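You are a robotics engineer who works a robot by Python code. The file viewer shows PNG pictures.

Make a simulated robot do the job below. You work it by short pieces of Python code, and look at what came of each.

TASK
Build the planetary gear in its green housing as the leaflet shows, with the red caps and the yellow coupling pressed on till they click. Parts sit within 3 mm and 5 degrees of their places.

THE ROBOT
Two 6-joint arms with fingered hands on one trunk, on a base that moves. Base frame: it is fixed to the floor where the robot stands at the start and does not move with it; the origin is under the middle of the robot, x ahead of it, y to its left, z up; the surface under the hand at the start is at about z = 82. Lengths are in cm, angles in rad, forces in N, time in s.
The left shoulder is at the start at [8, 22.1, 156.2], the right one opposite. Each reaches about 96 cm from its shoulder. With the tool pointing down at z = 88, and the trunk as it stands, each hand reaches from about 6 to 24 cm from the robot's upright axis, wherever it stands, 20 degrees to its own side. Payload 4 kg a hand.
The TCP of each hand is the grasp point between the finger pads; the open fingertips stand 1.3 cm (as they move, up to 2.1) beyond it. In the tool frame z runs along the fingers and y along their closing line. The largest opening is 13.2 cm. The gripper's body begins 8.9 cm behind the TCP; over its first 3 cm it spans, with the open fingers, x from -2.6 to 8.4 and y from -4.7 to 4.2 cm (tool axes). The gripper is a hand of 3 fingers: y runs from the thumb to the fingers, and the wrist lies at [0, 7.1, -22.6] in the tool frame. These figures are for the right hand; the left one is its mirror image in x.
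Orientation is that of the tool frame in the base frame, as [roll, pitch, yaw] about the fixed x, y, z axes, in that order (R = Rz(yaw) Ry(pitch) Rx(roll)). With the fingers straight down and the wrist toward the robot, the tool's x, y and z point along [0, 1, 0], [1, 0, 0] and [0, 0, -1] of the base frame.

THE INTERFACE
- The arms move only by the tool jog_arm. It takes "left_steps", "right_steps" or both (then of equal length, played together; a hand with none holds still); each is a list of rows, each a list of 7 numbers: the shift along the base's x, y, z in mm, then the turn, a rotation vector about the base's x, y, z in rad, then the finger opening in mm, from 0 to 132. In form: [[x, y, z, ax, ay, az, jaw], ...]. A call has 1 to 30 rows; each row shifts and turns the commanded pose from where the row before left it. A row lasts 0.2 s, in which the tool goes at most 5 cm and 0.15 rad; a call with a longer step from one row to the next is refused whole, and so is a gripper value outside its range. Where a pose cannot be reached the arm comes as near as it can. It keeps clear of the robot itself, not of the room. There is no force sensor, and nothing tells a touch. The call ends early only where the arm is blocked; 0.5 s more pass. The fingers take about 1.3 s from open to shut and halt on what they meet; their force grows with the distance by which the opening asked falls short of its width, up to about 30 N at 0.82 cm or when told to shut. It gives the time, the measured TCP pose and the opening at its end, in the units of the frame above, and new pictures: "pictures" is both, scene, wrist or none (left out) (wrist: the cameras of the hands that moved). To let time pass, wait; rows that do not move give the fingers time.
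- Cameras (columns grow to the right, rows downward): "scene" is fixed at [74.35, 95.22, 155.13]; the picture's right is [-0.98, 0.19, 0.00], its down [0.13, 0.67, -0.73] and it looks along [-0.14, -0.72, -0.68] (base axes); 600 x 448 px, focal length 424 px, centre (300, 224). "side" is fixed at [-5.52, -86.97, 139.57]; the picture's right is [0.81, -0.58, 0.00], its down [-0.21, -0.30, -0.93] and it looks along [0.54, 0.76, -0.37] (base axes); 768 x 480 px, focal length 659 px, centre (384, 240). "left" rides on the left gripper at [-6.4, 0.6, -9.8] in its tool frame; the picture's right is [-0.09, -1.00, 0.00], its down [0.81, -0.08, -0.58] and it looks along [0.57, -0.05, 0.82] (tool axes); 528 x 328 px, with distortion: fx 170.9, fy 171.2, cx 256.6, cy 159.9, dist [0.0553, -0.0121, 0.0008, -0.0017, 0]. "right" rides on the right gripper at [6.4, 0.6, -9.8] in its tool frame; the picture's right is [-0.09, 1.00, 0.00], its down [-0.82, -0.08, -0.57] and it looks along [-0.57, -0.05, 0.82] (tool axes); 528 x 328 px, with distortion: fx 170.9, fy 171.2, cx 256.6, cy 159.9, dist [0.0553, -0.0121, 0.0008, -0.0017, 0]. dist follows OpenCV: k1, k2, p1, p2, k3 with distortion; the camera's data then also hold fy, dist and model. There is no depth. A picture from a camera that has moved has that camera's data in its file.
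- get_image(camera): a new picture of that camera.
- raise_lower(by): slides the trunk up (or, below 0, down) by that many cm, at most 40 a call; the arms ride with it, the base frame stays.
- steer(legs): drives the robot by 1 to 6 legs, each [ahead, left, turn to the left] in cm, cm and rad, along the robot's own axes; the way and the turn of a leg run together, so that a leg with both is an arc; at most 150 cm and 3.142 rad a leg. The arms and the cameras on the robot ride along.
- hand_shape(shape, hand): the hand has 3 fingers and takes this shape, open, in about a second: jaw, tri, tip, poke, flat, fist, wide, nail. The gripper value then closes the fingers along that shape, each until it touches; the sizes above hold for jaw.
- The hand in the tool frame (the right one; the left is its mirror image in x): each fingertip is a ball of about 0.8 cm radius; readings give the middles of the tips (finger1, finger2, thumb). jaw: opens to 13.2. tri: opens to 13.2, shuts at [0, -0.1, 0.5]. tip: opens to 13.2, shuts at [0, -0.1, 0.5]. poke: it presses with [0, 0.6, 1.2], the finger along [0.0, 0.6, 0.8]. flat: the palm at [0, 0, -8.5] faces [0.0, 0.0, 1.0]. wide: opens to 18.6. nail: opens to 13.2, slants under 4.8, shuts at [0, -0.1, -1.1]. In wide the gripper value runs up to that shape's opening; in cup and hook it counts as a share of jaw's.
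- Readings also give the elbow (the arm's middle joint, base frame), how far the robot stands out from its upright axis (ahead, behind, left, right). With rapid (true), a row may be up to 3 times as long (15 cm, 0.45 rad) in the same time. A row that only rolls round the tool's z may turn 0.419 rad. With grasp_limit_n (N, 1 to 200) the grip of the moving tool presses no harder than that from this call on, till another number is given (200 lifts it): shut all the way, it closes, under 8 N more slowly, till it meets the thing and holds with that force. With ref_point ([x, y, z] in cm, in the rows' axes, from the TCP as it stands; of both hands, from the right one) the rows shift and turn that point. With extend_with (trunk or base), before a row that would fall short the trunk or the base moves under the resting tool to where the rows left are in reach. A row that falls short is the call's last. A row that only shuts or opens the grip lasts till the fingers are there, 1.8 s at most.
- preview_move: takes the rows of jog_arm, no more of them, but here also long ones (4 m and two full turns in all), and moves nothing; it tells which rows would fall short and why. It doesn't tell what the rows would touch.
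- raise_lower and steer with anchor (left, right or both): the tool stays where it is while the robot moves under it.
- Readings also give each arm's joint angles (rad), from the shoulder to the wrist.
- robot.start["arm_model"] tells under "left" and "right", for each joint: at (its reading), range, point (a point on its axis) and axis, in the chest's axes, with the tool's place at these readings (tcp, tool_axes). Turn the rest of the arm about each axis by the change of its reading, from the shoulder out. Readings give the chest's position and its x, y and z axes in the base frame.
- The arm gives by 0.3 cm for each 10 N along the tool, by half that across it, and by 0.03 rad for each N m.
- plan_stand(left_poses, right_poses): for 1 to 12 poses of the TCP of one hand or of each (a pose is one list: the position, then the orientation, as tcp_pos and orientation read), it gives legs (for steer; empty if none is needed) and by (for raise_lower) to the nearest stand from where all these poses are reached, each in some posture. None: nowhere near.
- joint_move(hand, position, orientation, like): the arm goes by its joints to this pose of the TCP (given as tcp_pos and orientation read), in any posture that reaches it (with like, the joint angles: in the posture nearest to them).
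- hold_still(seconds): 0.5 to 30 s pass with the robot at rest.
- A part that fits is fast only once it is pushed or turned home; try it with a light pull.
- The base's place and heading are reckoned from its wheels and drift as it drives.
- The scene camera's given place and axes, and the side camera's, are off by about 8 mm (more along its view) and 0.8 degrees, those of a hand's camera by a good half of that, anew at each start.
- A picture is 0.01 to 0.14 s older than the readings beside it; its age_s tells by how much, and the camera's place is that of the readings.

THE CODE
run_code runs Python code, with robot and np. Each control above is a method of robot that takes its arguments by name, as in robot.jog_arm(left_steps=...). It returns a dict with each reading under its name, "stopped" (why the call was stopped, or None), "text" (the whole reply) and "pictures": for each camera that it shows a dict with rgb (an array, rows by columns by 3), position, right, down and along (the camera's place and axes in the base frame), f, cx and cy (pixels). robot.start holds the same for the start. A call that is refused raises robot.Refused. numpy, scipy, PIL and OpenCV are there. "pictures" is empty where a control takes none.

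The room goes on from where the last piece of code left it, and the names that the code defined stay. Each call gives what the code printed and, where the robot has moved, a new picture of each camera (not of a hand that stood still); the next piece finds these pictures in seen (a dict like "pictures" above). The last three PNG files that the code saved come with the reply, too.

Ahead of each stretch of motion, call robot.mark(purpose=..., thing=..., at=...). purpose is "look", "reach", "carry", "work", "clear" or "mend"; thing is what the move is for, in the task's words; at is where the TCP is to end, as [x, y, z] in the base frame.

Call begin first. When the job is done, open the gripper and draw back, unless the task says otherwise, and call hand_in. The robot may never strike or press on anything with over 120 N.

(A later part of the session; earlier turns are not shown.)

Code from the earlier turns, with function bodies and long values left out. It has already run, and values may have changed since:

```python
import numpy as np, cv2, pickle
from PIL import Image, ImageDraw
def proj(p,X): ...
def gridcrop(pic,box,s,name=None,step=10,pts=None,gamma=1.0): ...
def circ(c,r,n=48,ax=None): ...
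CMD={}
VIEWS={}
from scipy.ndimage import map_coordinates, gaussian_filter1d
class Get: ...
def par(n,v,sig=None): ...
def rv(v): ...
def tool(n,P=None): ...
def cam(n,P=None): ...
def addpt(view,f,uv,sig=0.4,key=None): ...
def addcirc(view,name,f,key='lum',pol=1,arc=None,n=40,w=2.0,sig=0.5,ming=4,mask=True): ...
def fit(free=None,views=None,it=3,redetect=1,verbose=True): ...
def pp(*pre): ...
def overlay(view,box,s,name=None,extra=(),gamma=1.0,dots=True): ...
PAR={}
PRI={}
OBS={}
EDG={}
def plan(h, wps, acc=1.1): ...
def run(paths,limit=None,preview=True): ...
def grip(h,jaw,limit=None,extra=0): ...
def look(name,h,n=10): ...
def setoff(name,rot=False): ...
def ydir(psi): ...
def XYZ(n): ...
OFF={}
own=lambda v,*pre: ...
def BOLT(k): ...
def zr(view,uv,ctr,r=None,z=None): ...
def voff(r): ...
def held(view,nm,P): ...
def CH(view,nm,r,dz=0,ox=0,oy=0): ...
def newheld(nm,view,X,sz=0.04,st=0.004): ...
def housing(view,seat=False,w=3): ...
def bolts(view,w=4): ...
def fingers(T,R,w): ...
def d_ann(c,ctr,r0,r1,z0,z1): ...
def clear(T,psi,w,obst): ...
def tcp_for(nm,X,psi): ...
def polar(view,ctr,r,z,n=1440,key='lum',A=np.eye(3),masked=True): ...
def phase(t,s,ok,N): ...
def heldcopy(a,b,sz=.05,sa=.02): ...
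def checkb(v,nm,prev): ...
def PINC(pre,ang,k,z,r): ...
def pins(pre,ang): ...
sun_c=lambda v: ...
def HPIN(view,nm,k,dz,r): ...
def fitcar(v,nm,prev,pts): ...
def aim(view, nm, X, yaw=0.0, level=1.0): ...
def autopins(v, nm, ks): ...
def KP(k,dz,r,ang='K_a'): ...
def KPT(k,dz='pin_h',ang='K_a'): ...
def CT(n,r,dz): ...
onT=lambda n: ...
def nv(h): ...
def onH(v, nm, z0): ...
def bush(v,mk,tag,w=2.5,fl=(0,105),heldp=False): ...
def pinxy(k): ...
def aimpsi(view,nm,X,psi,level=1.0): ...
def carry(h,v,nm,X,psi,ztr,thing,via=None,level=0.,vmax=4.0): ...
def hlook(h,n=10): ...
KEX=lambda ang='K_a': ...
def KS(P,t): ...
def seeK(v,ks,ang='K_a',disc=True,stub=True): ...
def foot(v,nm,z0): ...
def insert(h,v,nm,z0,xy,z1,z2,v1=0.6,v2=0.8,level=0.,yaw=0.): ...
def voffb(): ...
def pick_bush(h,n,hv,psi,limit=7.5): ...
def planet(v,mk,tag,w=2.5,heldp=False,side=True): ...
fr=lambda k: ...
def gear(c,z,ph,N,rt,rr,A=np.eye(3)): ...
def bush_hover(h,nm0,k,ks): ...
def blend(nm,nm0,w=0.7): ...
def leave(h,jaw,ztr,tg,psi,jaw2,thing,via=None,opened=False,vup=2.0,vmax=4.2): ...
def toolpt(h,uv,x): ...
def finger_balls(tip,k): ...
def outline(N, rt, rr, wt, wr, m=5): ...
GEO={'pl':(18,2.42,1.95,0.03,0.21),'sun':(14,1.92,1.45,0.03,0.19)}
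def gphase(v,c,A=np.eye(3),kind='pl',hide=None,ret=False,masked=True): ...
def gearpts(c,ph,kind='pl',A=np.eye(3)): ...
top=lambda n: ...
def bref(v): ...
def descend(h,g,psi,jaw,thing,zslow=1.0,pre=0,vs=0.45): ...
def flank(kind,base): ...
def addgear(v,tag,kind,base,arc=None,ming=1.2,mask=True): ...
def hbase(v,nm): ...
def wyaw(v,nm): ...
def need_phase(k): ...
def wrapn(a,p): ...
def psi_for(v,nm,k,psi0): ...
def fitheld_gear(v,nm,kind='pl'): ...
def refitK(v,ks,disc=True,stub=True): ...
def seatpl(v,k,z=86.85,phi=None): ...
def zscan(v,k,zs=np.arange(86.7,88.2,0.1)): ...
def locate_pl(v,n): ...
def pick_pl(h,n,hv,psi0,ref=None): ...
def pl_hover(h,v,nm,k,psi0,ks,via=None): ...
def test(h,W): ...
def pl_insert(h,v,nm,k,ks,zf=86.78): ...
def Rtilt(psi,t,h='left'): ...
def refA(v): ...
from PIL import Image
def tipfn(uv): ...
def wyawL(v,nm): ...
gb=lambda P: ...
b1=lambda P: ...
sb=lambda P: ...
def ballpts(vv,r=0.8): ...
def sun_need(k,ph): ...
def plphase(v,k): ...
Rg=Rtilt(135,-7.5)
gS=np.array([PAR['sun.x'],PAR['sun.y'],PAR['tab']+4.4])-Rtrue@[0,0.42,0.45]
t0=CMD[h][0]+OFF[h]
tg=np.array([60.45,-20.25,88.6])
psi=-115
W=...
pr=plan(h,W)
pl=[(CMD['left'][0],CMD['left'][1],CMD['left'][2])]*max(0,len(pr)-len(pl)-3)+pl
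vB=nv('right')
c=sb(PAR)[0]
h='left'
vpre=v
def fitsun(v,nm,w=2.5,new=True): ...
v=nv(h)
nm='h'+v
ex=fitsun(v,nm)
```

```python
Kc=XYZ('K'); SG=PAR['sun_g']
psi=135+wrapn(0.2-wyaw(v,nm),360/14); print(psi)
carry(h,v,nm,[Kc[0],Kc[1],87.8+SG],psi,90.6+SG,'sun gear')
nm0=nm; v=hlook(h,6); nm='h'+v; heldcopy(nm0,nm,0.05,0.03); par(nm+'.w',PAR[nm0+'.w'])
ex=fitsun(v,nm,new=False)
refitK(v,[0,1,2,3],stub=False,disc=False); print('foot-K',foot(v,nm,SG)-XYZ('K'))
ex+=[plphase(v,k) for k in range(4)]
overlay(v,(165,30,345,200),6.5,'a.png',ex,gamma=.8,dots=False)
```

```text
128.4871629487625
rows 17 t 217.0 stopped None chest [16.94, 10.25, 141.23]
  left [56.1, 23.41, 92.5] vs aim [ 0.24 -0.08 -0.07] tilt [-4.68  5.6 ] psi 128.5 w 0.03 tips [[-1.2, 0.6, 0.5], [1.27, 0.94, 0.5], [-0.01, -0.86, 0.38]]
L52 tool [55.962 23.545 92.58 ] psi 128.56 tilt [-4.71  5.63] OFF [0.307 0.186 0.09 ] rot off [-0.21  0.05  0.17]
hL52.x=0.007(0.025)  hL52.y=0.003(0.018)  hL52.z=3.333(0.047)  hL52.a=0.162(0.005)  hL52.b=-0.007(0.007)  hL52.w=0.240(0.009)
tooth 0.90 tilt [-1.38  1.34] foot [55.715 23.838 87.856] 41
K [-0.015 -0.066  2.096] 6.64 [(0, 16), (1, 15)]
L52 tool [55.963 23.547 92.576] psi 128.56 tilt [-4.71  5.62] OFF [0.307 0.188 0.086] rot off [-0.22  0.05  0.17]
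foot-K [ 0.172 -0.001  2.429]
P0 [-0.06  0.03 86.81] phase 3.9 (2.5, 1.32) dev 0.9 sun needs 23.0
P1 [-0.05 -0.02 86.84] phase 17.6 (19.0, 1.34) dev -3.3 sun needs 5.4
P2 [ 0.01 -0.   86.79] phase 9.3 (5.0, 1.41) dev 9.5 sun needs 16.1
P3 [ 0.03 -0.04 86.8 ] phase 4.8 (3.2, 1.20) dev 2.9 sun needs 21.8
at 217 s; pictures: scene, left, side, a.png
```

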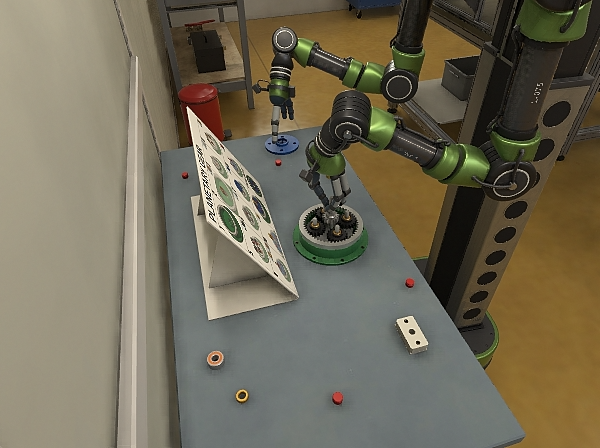

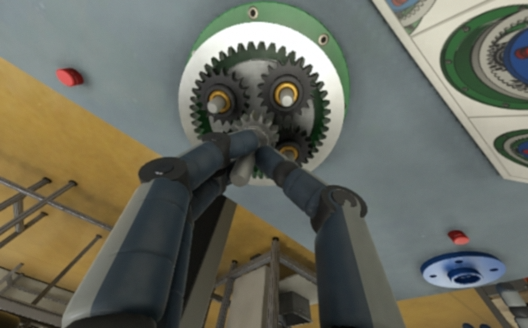

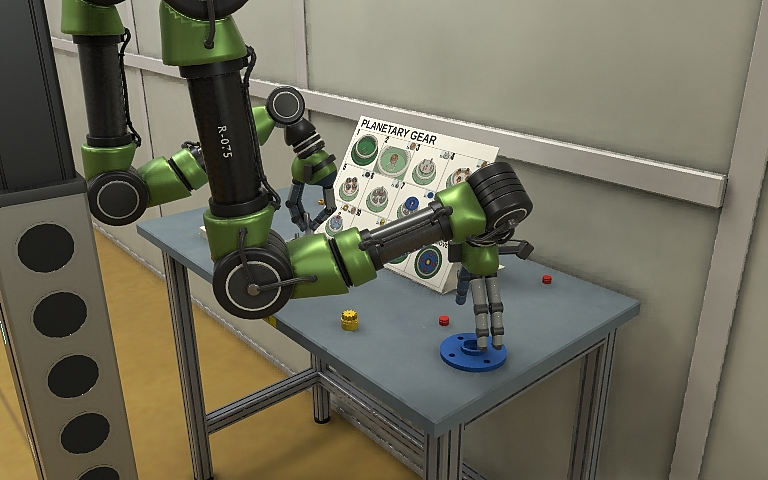

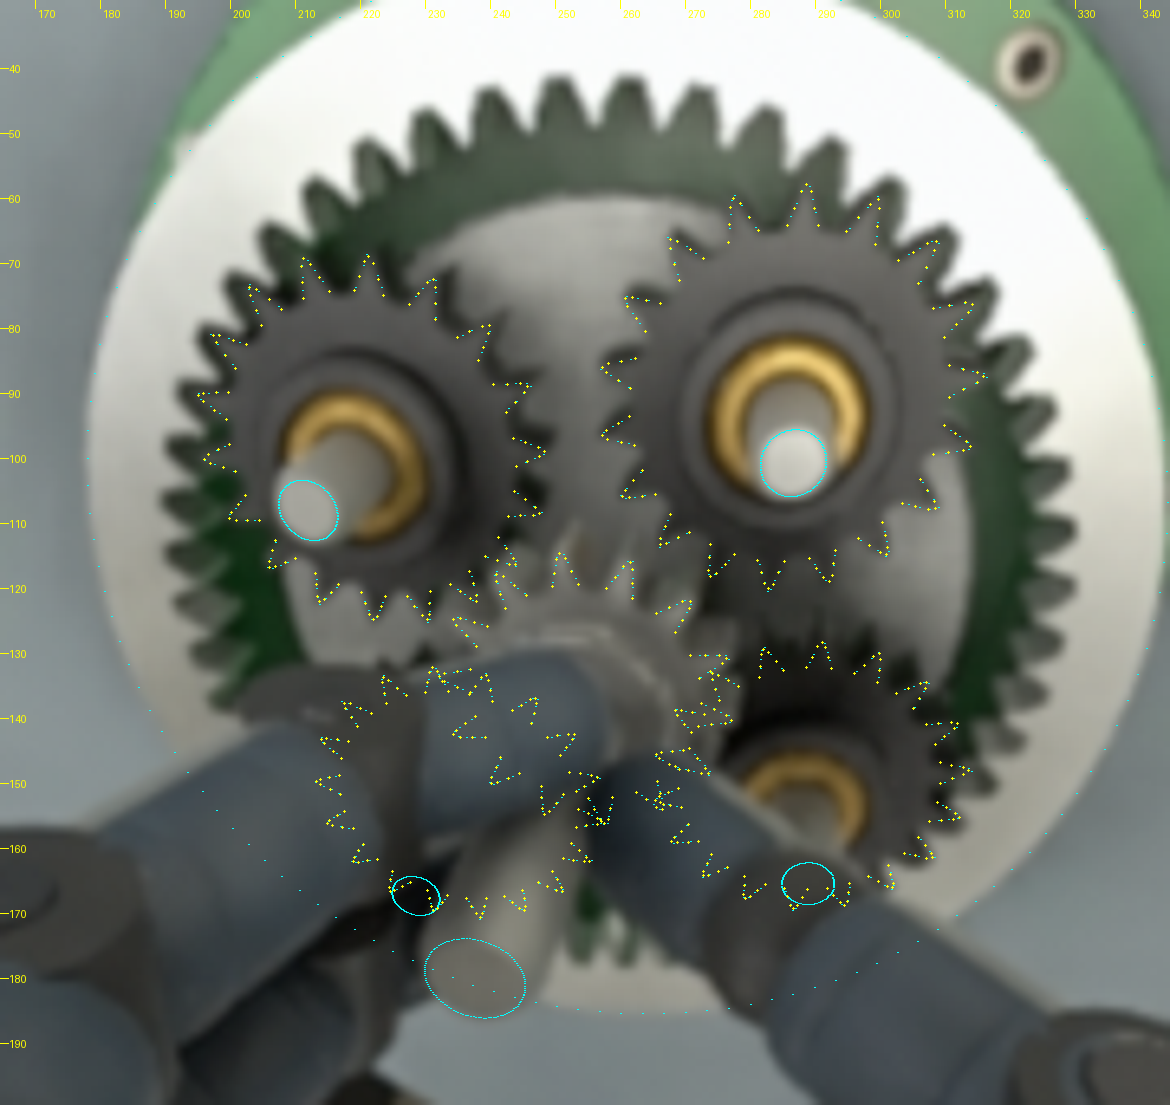

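```python
Kc=XYZ('K'); ctr=np.array([Kc[0]-0.02,Kc[1]+0.03])
e=insert(h,v,nm,SG,ctr,87.3,86.0,v1=0.6,v2=0.35,level=1.0,yaw=0.0); print(e)
o=OFF[h].copy(); nm0=nm; v=hlook(h,5); nm='h'+v; heldcopy(nm0,nm,0.15,0.03); par(nm+'.w',PAR[nm0+'.w'])
ex=fitsun(v,nm,new=False); print('foot-K',foot(v,nm,SG)-XYZ('K'))
overlay(v,(185,60,325,200),8,'a.png',ex,gamma=.7,dots=False)
```

```text
rows 6 t 218.5 stopped None chest [16.82, 10.1, 141.06]
  left [55.94, 23.25, 91.09] vs aim [ 0.06 -0.22  0.38] tilt [-5.77  7.26] psi 128.5 w 0.09 tips [[-1.19, 0.58, 0.42], [1.27, 0.94, 0.5], [-0.01, -0.73, 0.34]]
[ 0.055 -0.217  0.381]
L53 tool [55.964 23.346 91.034] psi 128.51 tilt [-5.78  7.23] OFF [0.387 0.067 0.411] rot off [ 0.05 -0.25  0.1 ]
hL53.x=0.105(0.053)  hL53.y=0.147(0.039)  hL53.z=3.326(0.117)  hL53.a=0.130(0.009)  hL53.b=-0.052(0.016)  hL53.w=0.199(0.016)
tooth 23.93 tilt [-1.17 -3.28] foot [55.485 23.895 86.358] 20
foot-K [-0.059  0.055  0.935]
at 219 s; pictures: scene, left, side, a.png
```

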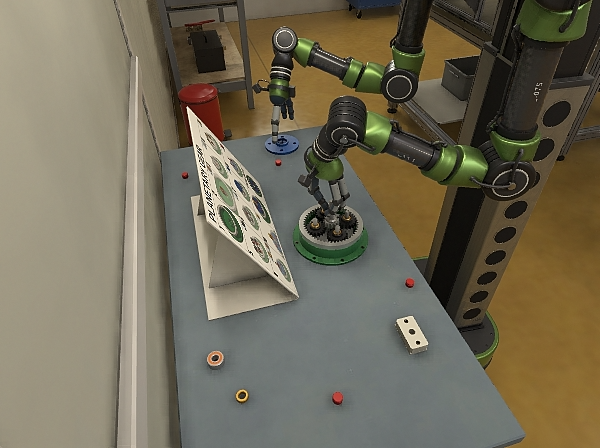

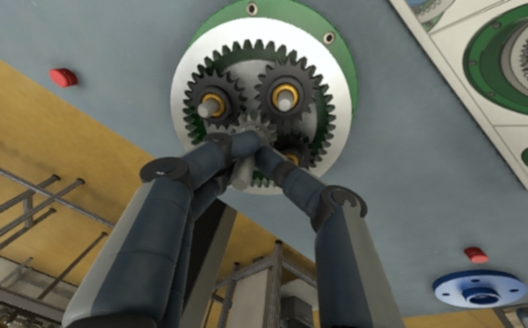

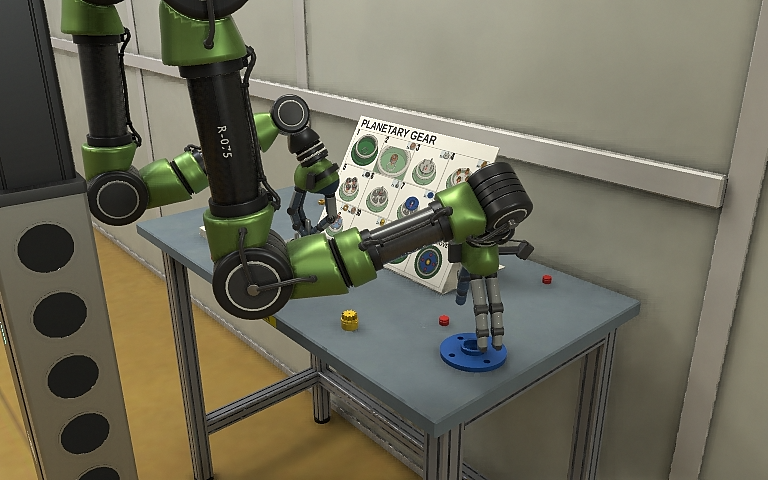

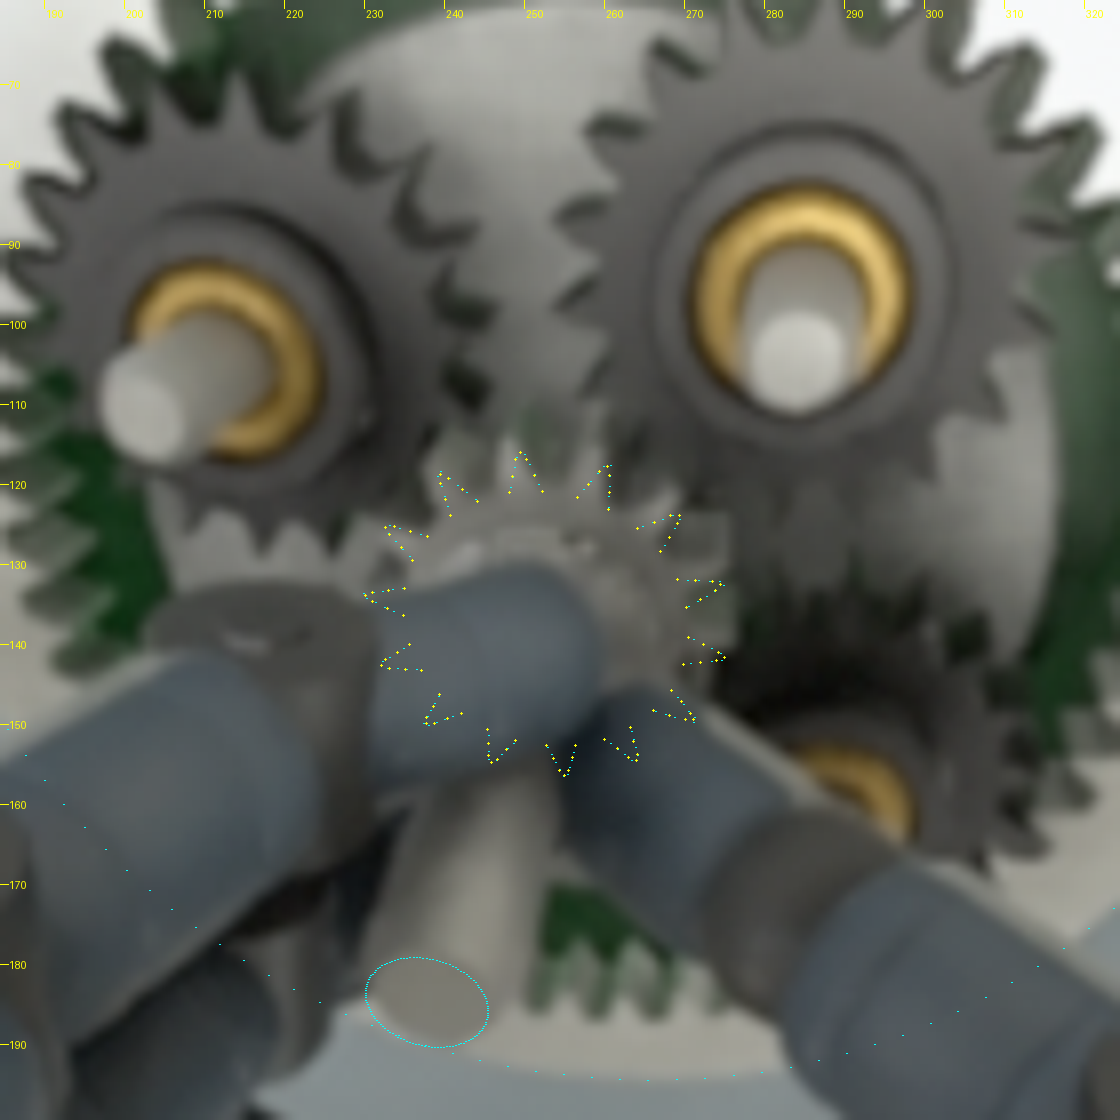

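```python
vv=nv(h); look(vv,h,14); housing(vv); fit(own(vv),[vv],redetect=2,verbose=0); bolts(vv); fit(own(vv),[vv],redetect=2,verbose=0); v=vv
nm='h'+v; heldcopy(nm0,nm,0.5,0.03); PAR[nm+'.z']-=0.38; PRI[nm+'.z']=(PAR[nm+'.z'],0.4); par(nm+'.w',PAR[nm0+'.w']); PRI[nm+'.x']=(PAR[nm+'.x'],0.05)
ex=fitsun(v,nm,new=False); print('foot-K',foot(v,nm,SG)-XYZ('K'))
refitK(v,[0,1],stub=False,disc=False); OFF[h]=o
e2=[plphase(v,k) for k in (0,1,3)]
overlay(v,(215,85,305,200),10,'a.png',ex+e2,gamma=.7,dots=False)
# plan view of the outlines
def poly(c,ph,kind):
    N,rt,rr,wt,wr=GEO[kind]; out=[]
    for k in range(N):
        a=np.radians(ph)+2*np.pi*k/N
        for r_,w_ in ((rr,-wr),(rt,-wt),(rt,wt),(rr,wr)): out.append([c[0]+r_*np.cos(a+w_/r_),c[1]+r_*np.sin(a+w_/r_)])
    return np.array(out)
def planview(items,name,ctr,half=3.2,s=150):
    im=Image.new('RGB',(int(2*half*s),)*2,'white'); d=ImageDraw.Draw(im)
    for P,col in items:
        q=[(float((half-(y-ctr[1]))*s),float((half-(x-ctr[0]))*s)) for x,y in P]; d.line(q+[q[0]],fill=col,width=2)
    im.save(name)
f=foot(v,nm,SG)
planview([(poly(f,wyaw(v,nm),'sun'),'red')]+[(poly(XYZ('P%d'%k),np.degrees(PAR['P%d.w'%k]) if k!=2 else 19.2,'pl'),'black') for k in range(4)],'b.png',XYZ('K'))
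```

```text
hL54.x=0.009(0.042)  hL54.y=0.019(0.032)  hL54.z=3.006(0.101)  hL54.a=0.150(0.008)  hL54.b=-0.016(0.014)  hL54.w=0.232(0.014)
tooth 0.31 tilt [-0.26 -1.09] foot [55.649 23.761 86.651] 19
foot-K [ 0.105 -0.079  1.228]
K [-0.026  0.007  2.096] 6.82 [(0, 16), (1, 15)]
L54 tool [55.965 23.34  91.036] psi 128.52 tilt [-5.78  7.27] OFF [0.388 0.061 0.413] rot off [ 0.09 -0.24  0.1 ]
P0 [-0.02  0.03 86.8 ] phase 4.8 (5.2, 1.55) dev 4.0 sun needs 22.3
P1 [-0.02 -0.01 86.81] phase 17.5 (17.5, 1.42) dev -2.9 sun needs 5.9
P3 [-0.01 -0.03 86.81] phase 4.1 (3.5, 1.22) dev 2.4 sun needs 23.2
at 219 s; pictures: a.png, b.png
```

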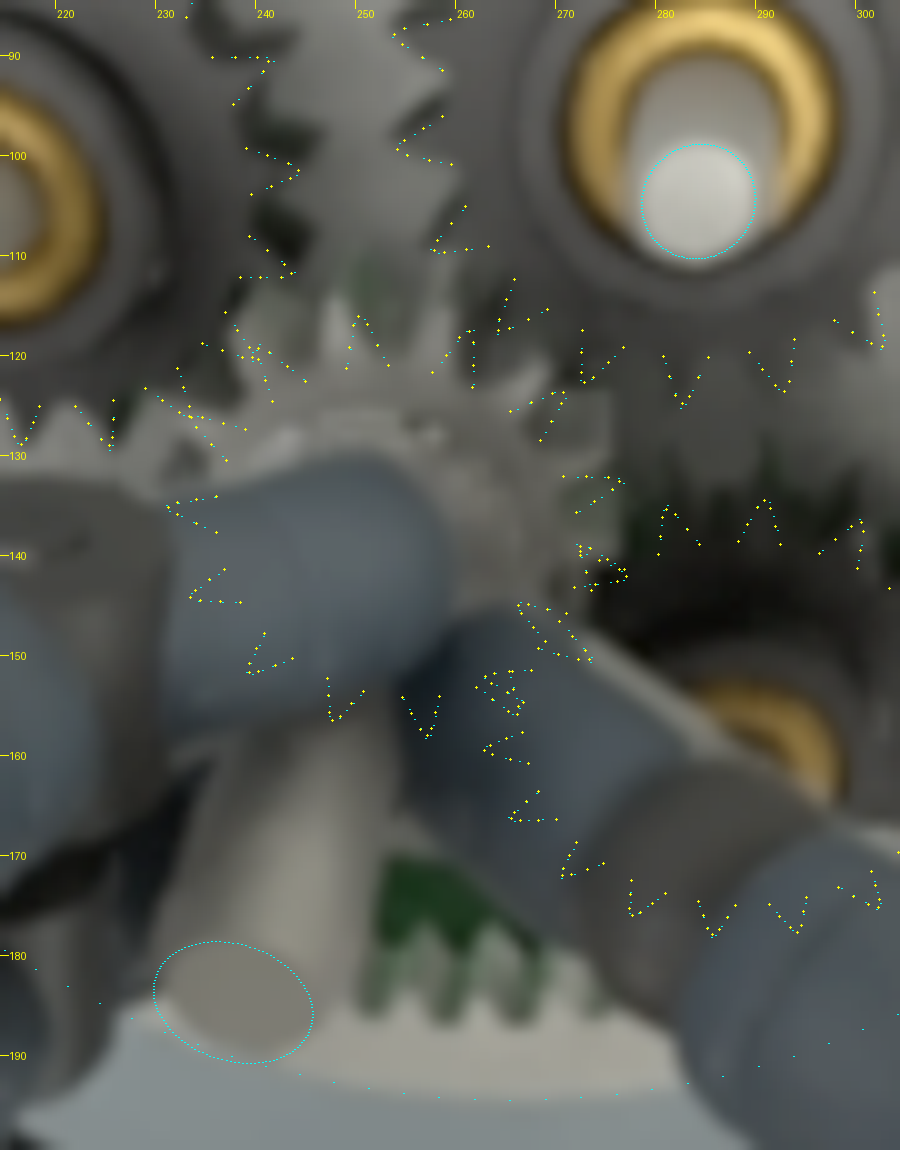

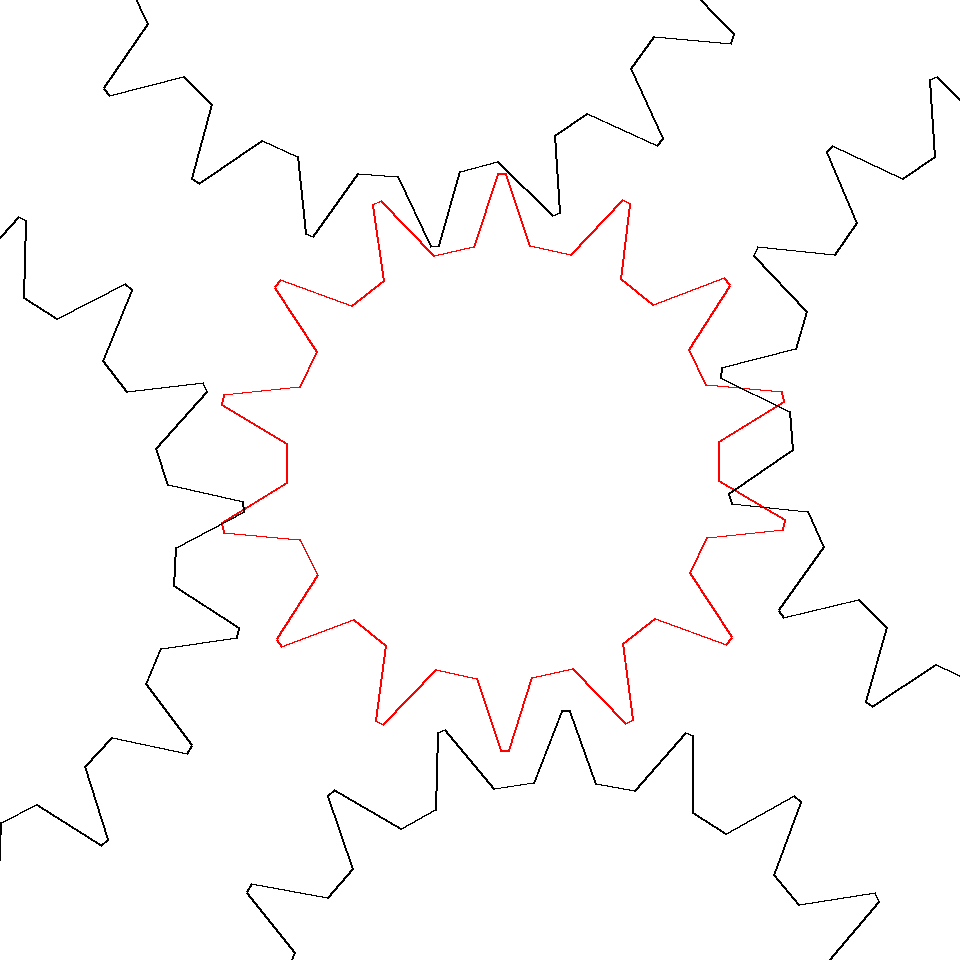

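```python
def twistrows(h,axis_xy,seq,base=None):
    # seq: (yaw deg, dx, dy, dz) from the present commanded pose, about a vertical line (true coordinates)
    P0,R0,j=base or CMD[h]; a=np.array([axis_xy[0],axis_xy[1],0.])-OFF[h]*[1,1,0]; out=[]
    for yw,dx,dy,dz in seq:
        D=rv([0,0,np.radians(yw)]); out.append((a+D@(P0-a)+[dx,dy,dz],D@R0,j))
    return out
Kc=XYZ('K'); base0=[np.array(CMD[h][0]),np.array(CMD[h][1]),0]
robot.mark(purpose='work',thing='sun gear',at=list(map(float,CMD[h][0]+OFF[h])))
seq=[(y,-0.04,0.04,0.08) for y in (-3,-7,-8,-4,1,6,9,6,2)]
r=run({h:twistrows(h,Kc,seq)})
v=hlook(h,10); OFF[h]=o
nm='h'+v; heldcopy(nm0,nm,0.5,0.03); PAR[nm+'.z']-=0.38; PRI[nm+'.z']=(PAR[nm+'.z'],0.3); par(nm+'.w',PAR[nm0+'.w'])
ex=fitsun(v,nm,new=False); print('foot-K',foot(v,nm,SG)-XYZ('K'))
overlay(v,(185,60,325,200),8,'a.png',ex,gamma=.7,dots=False)
```

```text
rows 9 t 220.9 stopped None chest [16.85, 10.15, 141.05]
  left [55.91, 23.2, 90.97] vs aim [ 0.05 -0.32  0.18] tilt [-6.04  7.04] psi 130.6 w 0.06 tips [[-1.17, 0.35, 0.38], [1.16, 0.8, 0.59], [-0.01, -0.73, 0.34]]
L55 tool [55.89  23.296 90.965] psi 130.66 tilt [-6.03  7.02] OFF [ 0.338 -0.036  0.262] rot off [ 0.07 -0.26  0.24]
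hL55.x=0.038(0.073)  hL55.y=-0.009(0.040)  hL55.z=3.063(0.149)  hL55.a=0.165(0.009)  hL55.b=-0.020(0.018)  hL55.w=0.257(0.022)
tooth 3.88 tilt [-0.99 -0.63] foot [55.57  23.655 86.52 ] 22
foot-K [ 0.037 -0.258  1.097]
at 221 s; pictures: scene, side, a.png
```

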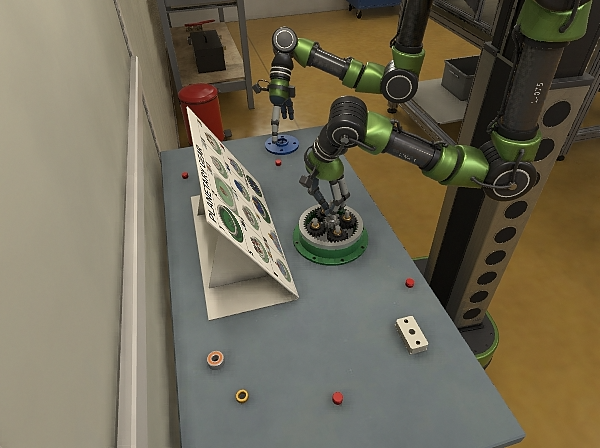

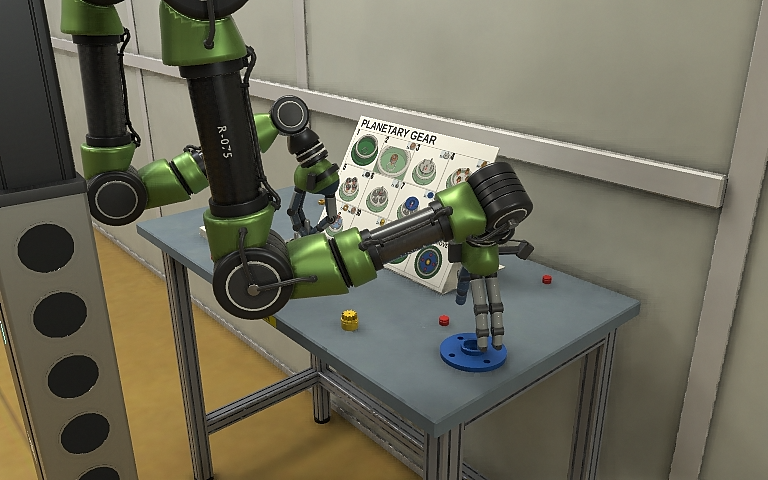

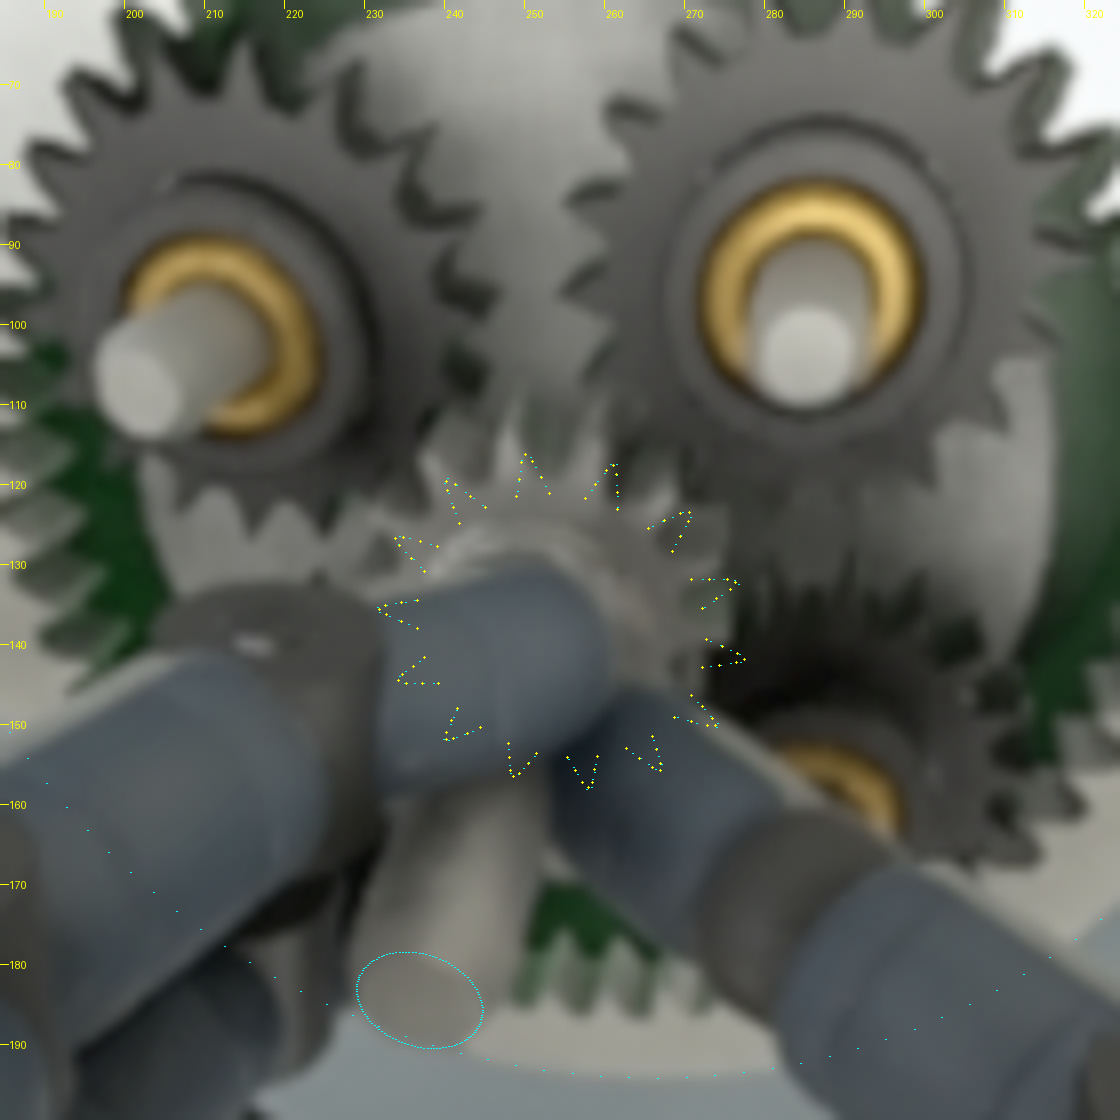

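```python
robot.mark(purpose='clear',thing='sun gear',at=list(map(float,CMD[h][0]+OFF[h])))
grip(h,28)
v=hlook(h,12); refitK(v,[0,1],stub=False,disc=False)
def sunpose(v,z0=None,n='S'):
    Kc=XYZ('K')
    for q in [q for q in OBS if q[1] in('Sg','St')]: OBS.pop(q); EDG.pop(q,None)
    best=[]
    for z in np.arange(86.8,88.4,0.1):
        phs,sc=gphase(v,[Kc[0],Kc[1],z],kind='sun',ret=True); sm=gaussian_filter1d(sc,2,mode='wrap'); best.append((round(sm.max(),3),round(z,2),phs[sm.argmax()]))
    print([(float(a),float(b),float(c)) for a,b,c in best]); _,z,ph=max(best); z=z0 or z
    par('S.x',Kc[0],0.05); par('S.y',Kc[1],0.05); par('S.z',z,0.4); par('S.w',np.radians(ph)); par('S.a',0,0.03); par('S.b',0,0.03)
    bs=lambda P:(np.array([P['S.x'],P['S.y'],P['S.z']]),rv([P['S.a'],P['S.b'],0]),P['S.w'])
    def ft(P,t):
        c,A,w=bs(P); return c+np.c_[P['sun_rt']*np.cos(t),P['sun_rt']*np.sin(t),P['sun_h']-P['sun_g']+0*t]@A.T
    addgear(v,'Sg','sun',bs); addcirc(v,'St',ft,'orange',1,arc=(80,180),n=28,w=3,ming=1.0,mask=False)
    fit(own('S'),[v],redetect=3,verbose=0); pp('S.'); c,A,w=bs(PAR); print('sun foot z %.2f'%(c[2]-PAR['sun_g']),'phase %.1f'%(np.degrees(w)%(360/14)))
    return [gearpts(c,np.degrees(w),'sun',A)]
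ex=sunpose(v)
overlay(v,(185,60,325,200),8,'a.png',ex,gamma=.7,dots=False); gridcrop(VIEWS[v],(185,60,325,200),8,'b.png',gamma=.7)
```

```text
rows 1 t 222.4 stopped None chest [16.86, 10.17, 141.06]
  left [55.9, 23.36, 90.78] vs aim [ 0.04 -0.16 -0.01] tilt [-6.12  6.97] psi 130.6 w 2.93 tips [[-1.2, 2.32, 0.47], [1.18, 2.23, 0.49], [0.05, -2.24, 0.41]]
L56 tool [55.85  23.43  90.808] psi 130.61 tilt [-6.13  6.97] OFF [0.297 0.098 0.105] rot off [ 0.01 -0.16  0.21]
K [-0.057  0.073  2.096] 7.01 [(0, 16), (1, 15)]
L56 tool [55.853 23.426 90.805] psi 130.61 tilt [-6.15  6.98] OFF [0.3   0.095 0.102] rot off [ 0.03 -0.14  0.21]
[(0.398, 86.8, 25.0), (0.42, 86.9, 6.5), (0.466, 87.0, 7.75), (0.506, 87.1, 7.0), (0.525, 87.2, 7.25), (0.505, 87.3, 8.25), (0.5, 87.4, 13.5), (0.55, 87.5, 13.25), (0.545, 87.6, 14.25), (0.525, 87.7, 14.75), (0.521, 87.8, 20.25), (0.587, 87.9, 21.25), (0.609, 88.0, 22.5), (0.612, 88.1, 23.0), (0.531, 88.2, 0.0), (0.491, 88.3, 2.25), (0.454, 88.4, 2.25)]
S.x=55.516(0.036)  S.y=24.005(0.020)  S.z=88.019(0.071)  S.w=0.382(0.006)  S.a=0.008(0.007)  S.b=0.001(0.008)
sun foot z 86.60 phase 21.9
at 222 s; pictures: scene, left, side, a.png, b.png
```

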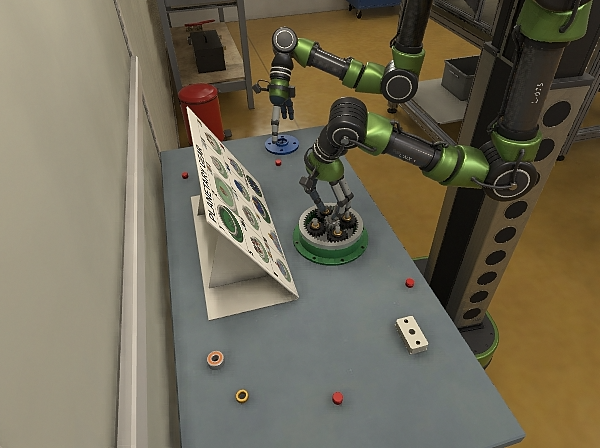

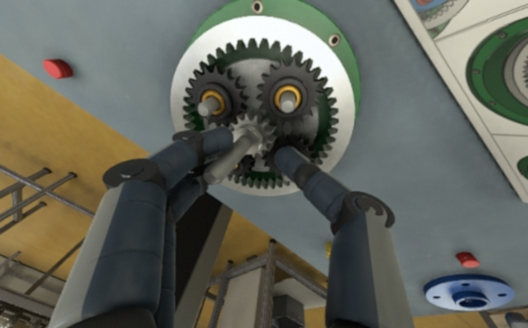

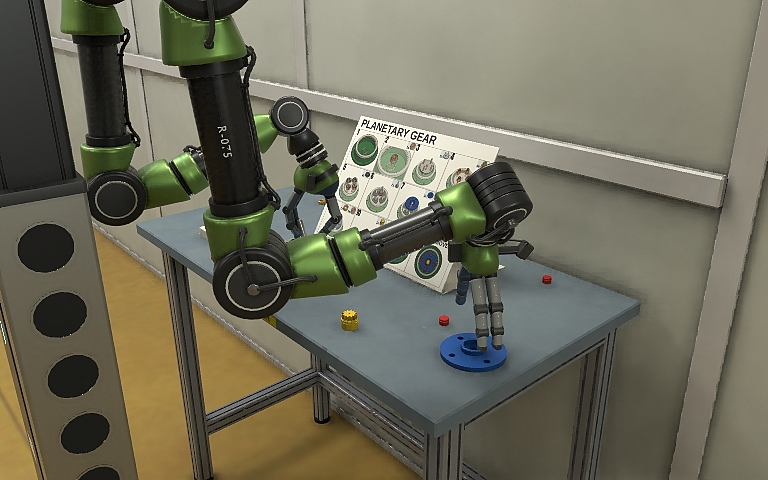

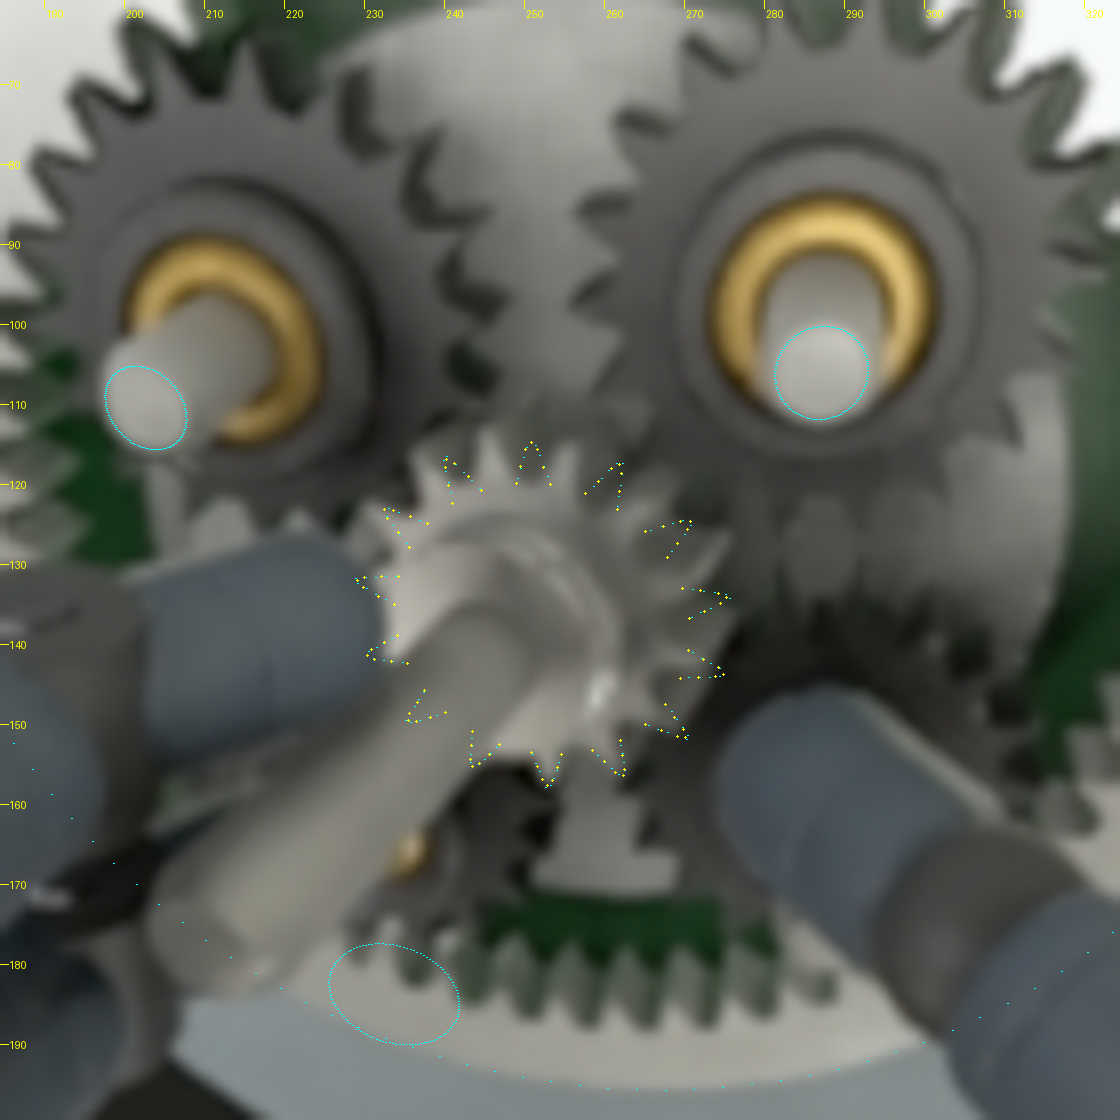

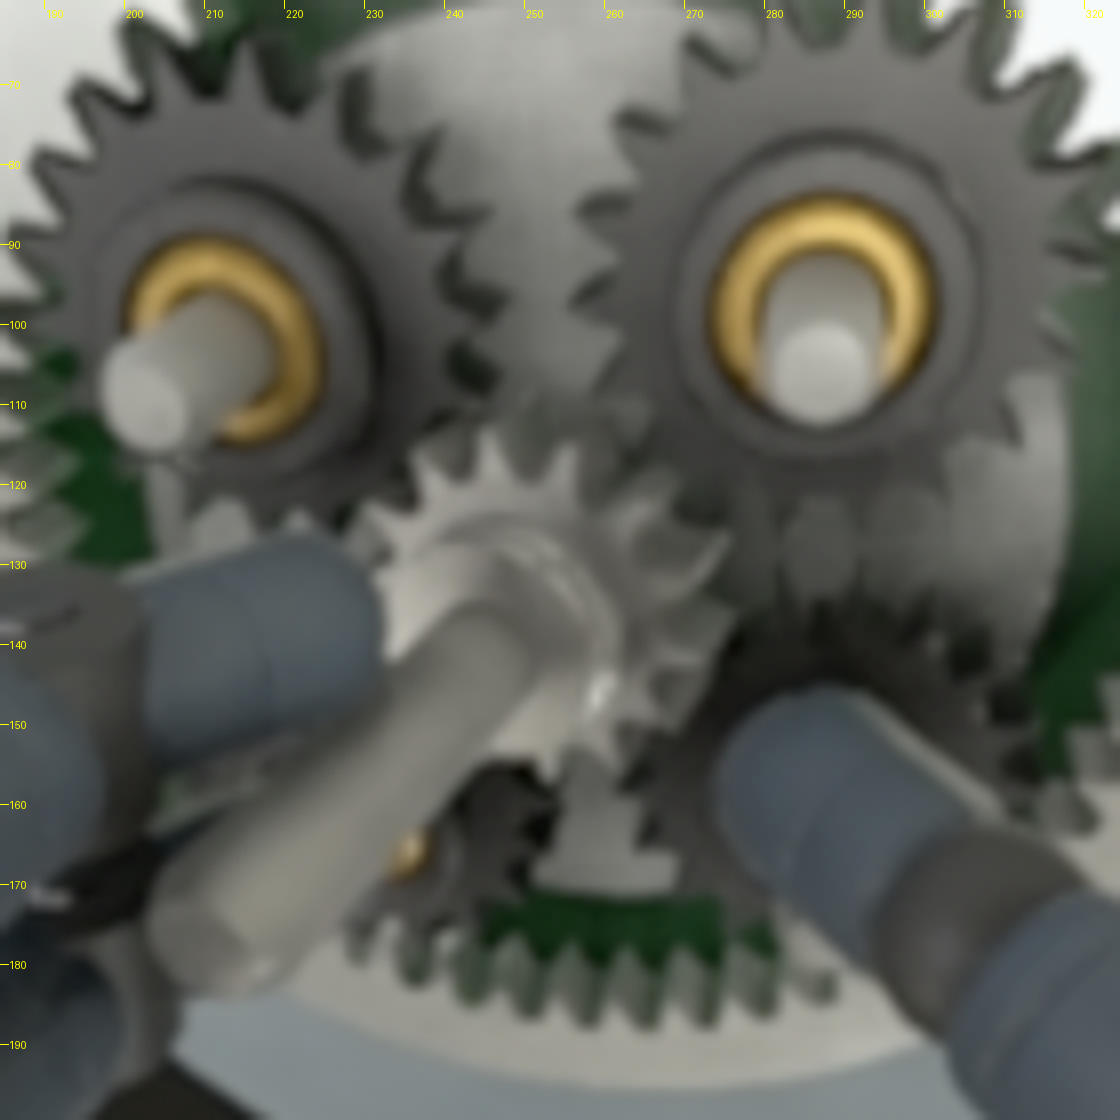

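```python
for q in [q for q in OBS if q[1] in('Sg','St')]: OBS.pop(q); EDG.pop(q,None)
bs=lambda P:(np.array([P['S.x'],P['S.y'],P['S.z']]),rv([P['S.a'],P['S.b'],0]),P['S.w'])
def suntips(v,tips,topuv,init):
    for q in [q for q in OBS if q[1].startswith('Stip') or q[1] in('Sg','St')]: OBS.pop(q); EDG.pop(q,None)
    def tipfn(uv):
        def f(P):
            c,A,w=bs(P); b=w+np.arange(14)*2*np.pi/14
            u=proj(cam(v,P),c+np.c_[1.92*np.cos(b),1.92*np.sin(b),0*b]@A.T); d=u-uv; return d[np.argmin((d**2).sum(1))]/0.6
        return f
    for i,uv in enumerate(tips): OBS[(v,'Stip%d'%i)]=dict(view=v,fn=tipfn(np.array(uv)),uv=np.array([uv]),c=3)
    addpt(v,lambda P:bs(P)[0]+bs(P)[1][:,2]*(P['sun_h']-P['sun_g']),topuv,0.8,key=(v,'Stiptop')); OBS[(v,'Stiptop')]['c']=10
    best=[]
    for w0 in np.radians([0,6,12,18]):
        for k,x,s in zip('xyzabw',(*init,w0),(.5,.5,.5,.3,.3,1)): par('S.'+k,x,s)
        fit(own('S'),[v],it=8,verbose=0); best.append((sum((o['fn'](Get(PAR))**2).sum() for k,o in OBS.items() if k[1].startswith('Stip')),[PAR['S.'+k] for k in 'xyzabw']))
    cost,x=min(best); print([round(b[0],1) for b in best])
    for k,y in zip('xyzabw',x): PAR['S.'+k]=y
    pp('S.'); c,A,w=bs(PAR); f=c-A[:,2]*PAR['sun_g']; print('axis',A[:,2],'tilt %.1f dir %.0f'%(np.degrees(np.arccos(A[2,2])),np.degrees(np.arctan2(A[1,2],A[0,2]))),'foot-K',f-XYZ('K'),f[2],'phase',np.degrees(w)%(360/14))
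    return c,A,w,f
c,A,w,f=suntips(v,[(245.5,113.3),(256,114.5),(269.3,131.5),(270,141.5),(261.5,156),(253,157.5),(236,116),(229,122)],(209.3,176.5),(55.3,24.2,87.9,-0.15,-0.15))
ex=[gearpts(c,np.degrees(w),'sun',A),circ(c+A[:,2]*5.56,.456,20,A),gearpts(f,np.degrees(w),'sun',A)[-14:],circ(c+A[:,2]*0.7,1.2,24,A)]
e2=[plphase(v,k) for k in (0,1)]
overlay(v,(195,95,300,195),10,'a.png',ex,gamma=.7,dots=False)
b=w+np.arange(14)*2*np.pi/14; T=f+np.c_[1.92*np.cos(b),1.92*np.sin(b),0*b]@A.T; print(np.c_[np.degrees(b)%360,T[:,2]].round(2))
for t in VIEWS[v]['tips']:
    X=tool(v)[0]+tool(v)[1]@t; d=X-c; print('tip dist to axis',np.linalg.norm(d-(d@A[:,2])*A[:,2]),'height',d@A[:,2]+1.42)
Pf=poly([0,0],np.degrees(w),'sun'); Pf=(f+np.c_[Pf,0*Pf[:,0]]@A.T)[:,:2]
planview([(Pf,'red'),(circ(f,.64,40,A)[:,:2],'red'),(circ(XYZ('K'),.575,40)[:,:2],'blue')]+[(poly(XYZ('P%d'%k),np.degrees(PAR['P%d.w'%k]) if k!=2 else 19.2,'pl'),'black') for k in range(4)],'b.png',XYZ('K'))
```

```text
[np.float64(17.8), np.float64(17.8), np.float64(17.8), np.float64(17.8)]
S.x=55.383(0.049)  S.y=24.247(0.026)  S.z=87.973(0.102)  S.w=0.512(0.011)  S.a=-0.157(0.008)  S.b=-0.132(0.016)
axis [-0.132  0.156  0.979] tilt 11.8 dir 130 foot-K [0.068 0.047 1.159] 86.5823086966364 phase 3.613567826602388
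P0 [ 0.   -0.01 86.8 ] phase 3.9 (4.0, 1.57) dev 5.2 sun needs 23.8
P1 [ 0.    0.01 86.83] phase 19.4 (19.5, 1.38) dev -0.2 sun needs 4.0
[[ 29.33  86.66]
 [ 55.04  86.48]
 [ 80.76  86.33]
 [106.47  86.22]
 [132.18  86.19]
 [157.9   86.24]
 [183.61  86.35]
 [209.33  86.51]
 [235.04  86.68]
 [260.76  86.84]
 [286.47  86.94]
 [312.18  86.97]
 [337.9   86.93]
 [  3.61  86.82]]
tip dist to axis 1.3235856580483512 height 4.399551892094539
tip dist to axis 1.5651734946734943 height 4.349196412579515
tip dist to axis 3.4366923352559278 height 2.813306050767392
at 222 s; pictures: a.png, b.png
```

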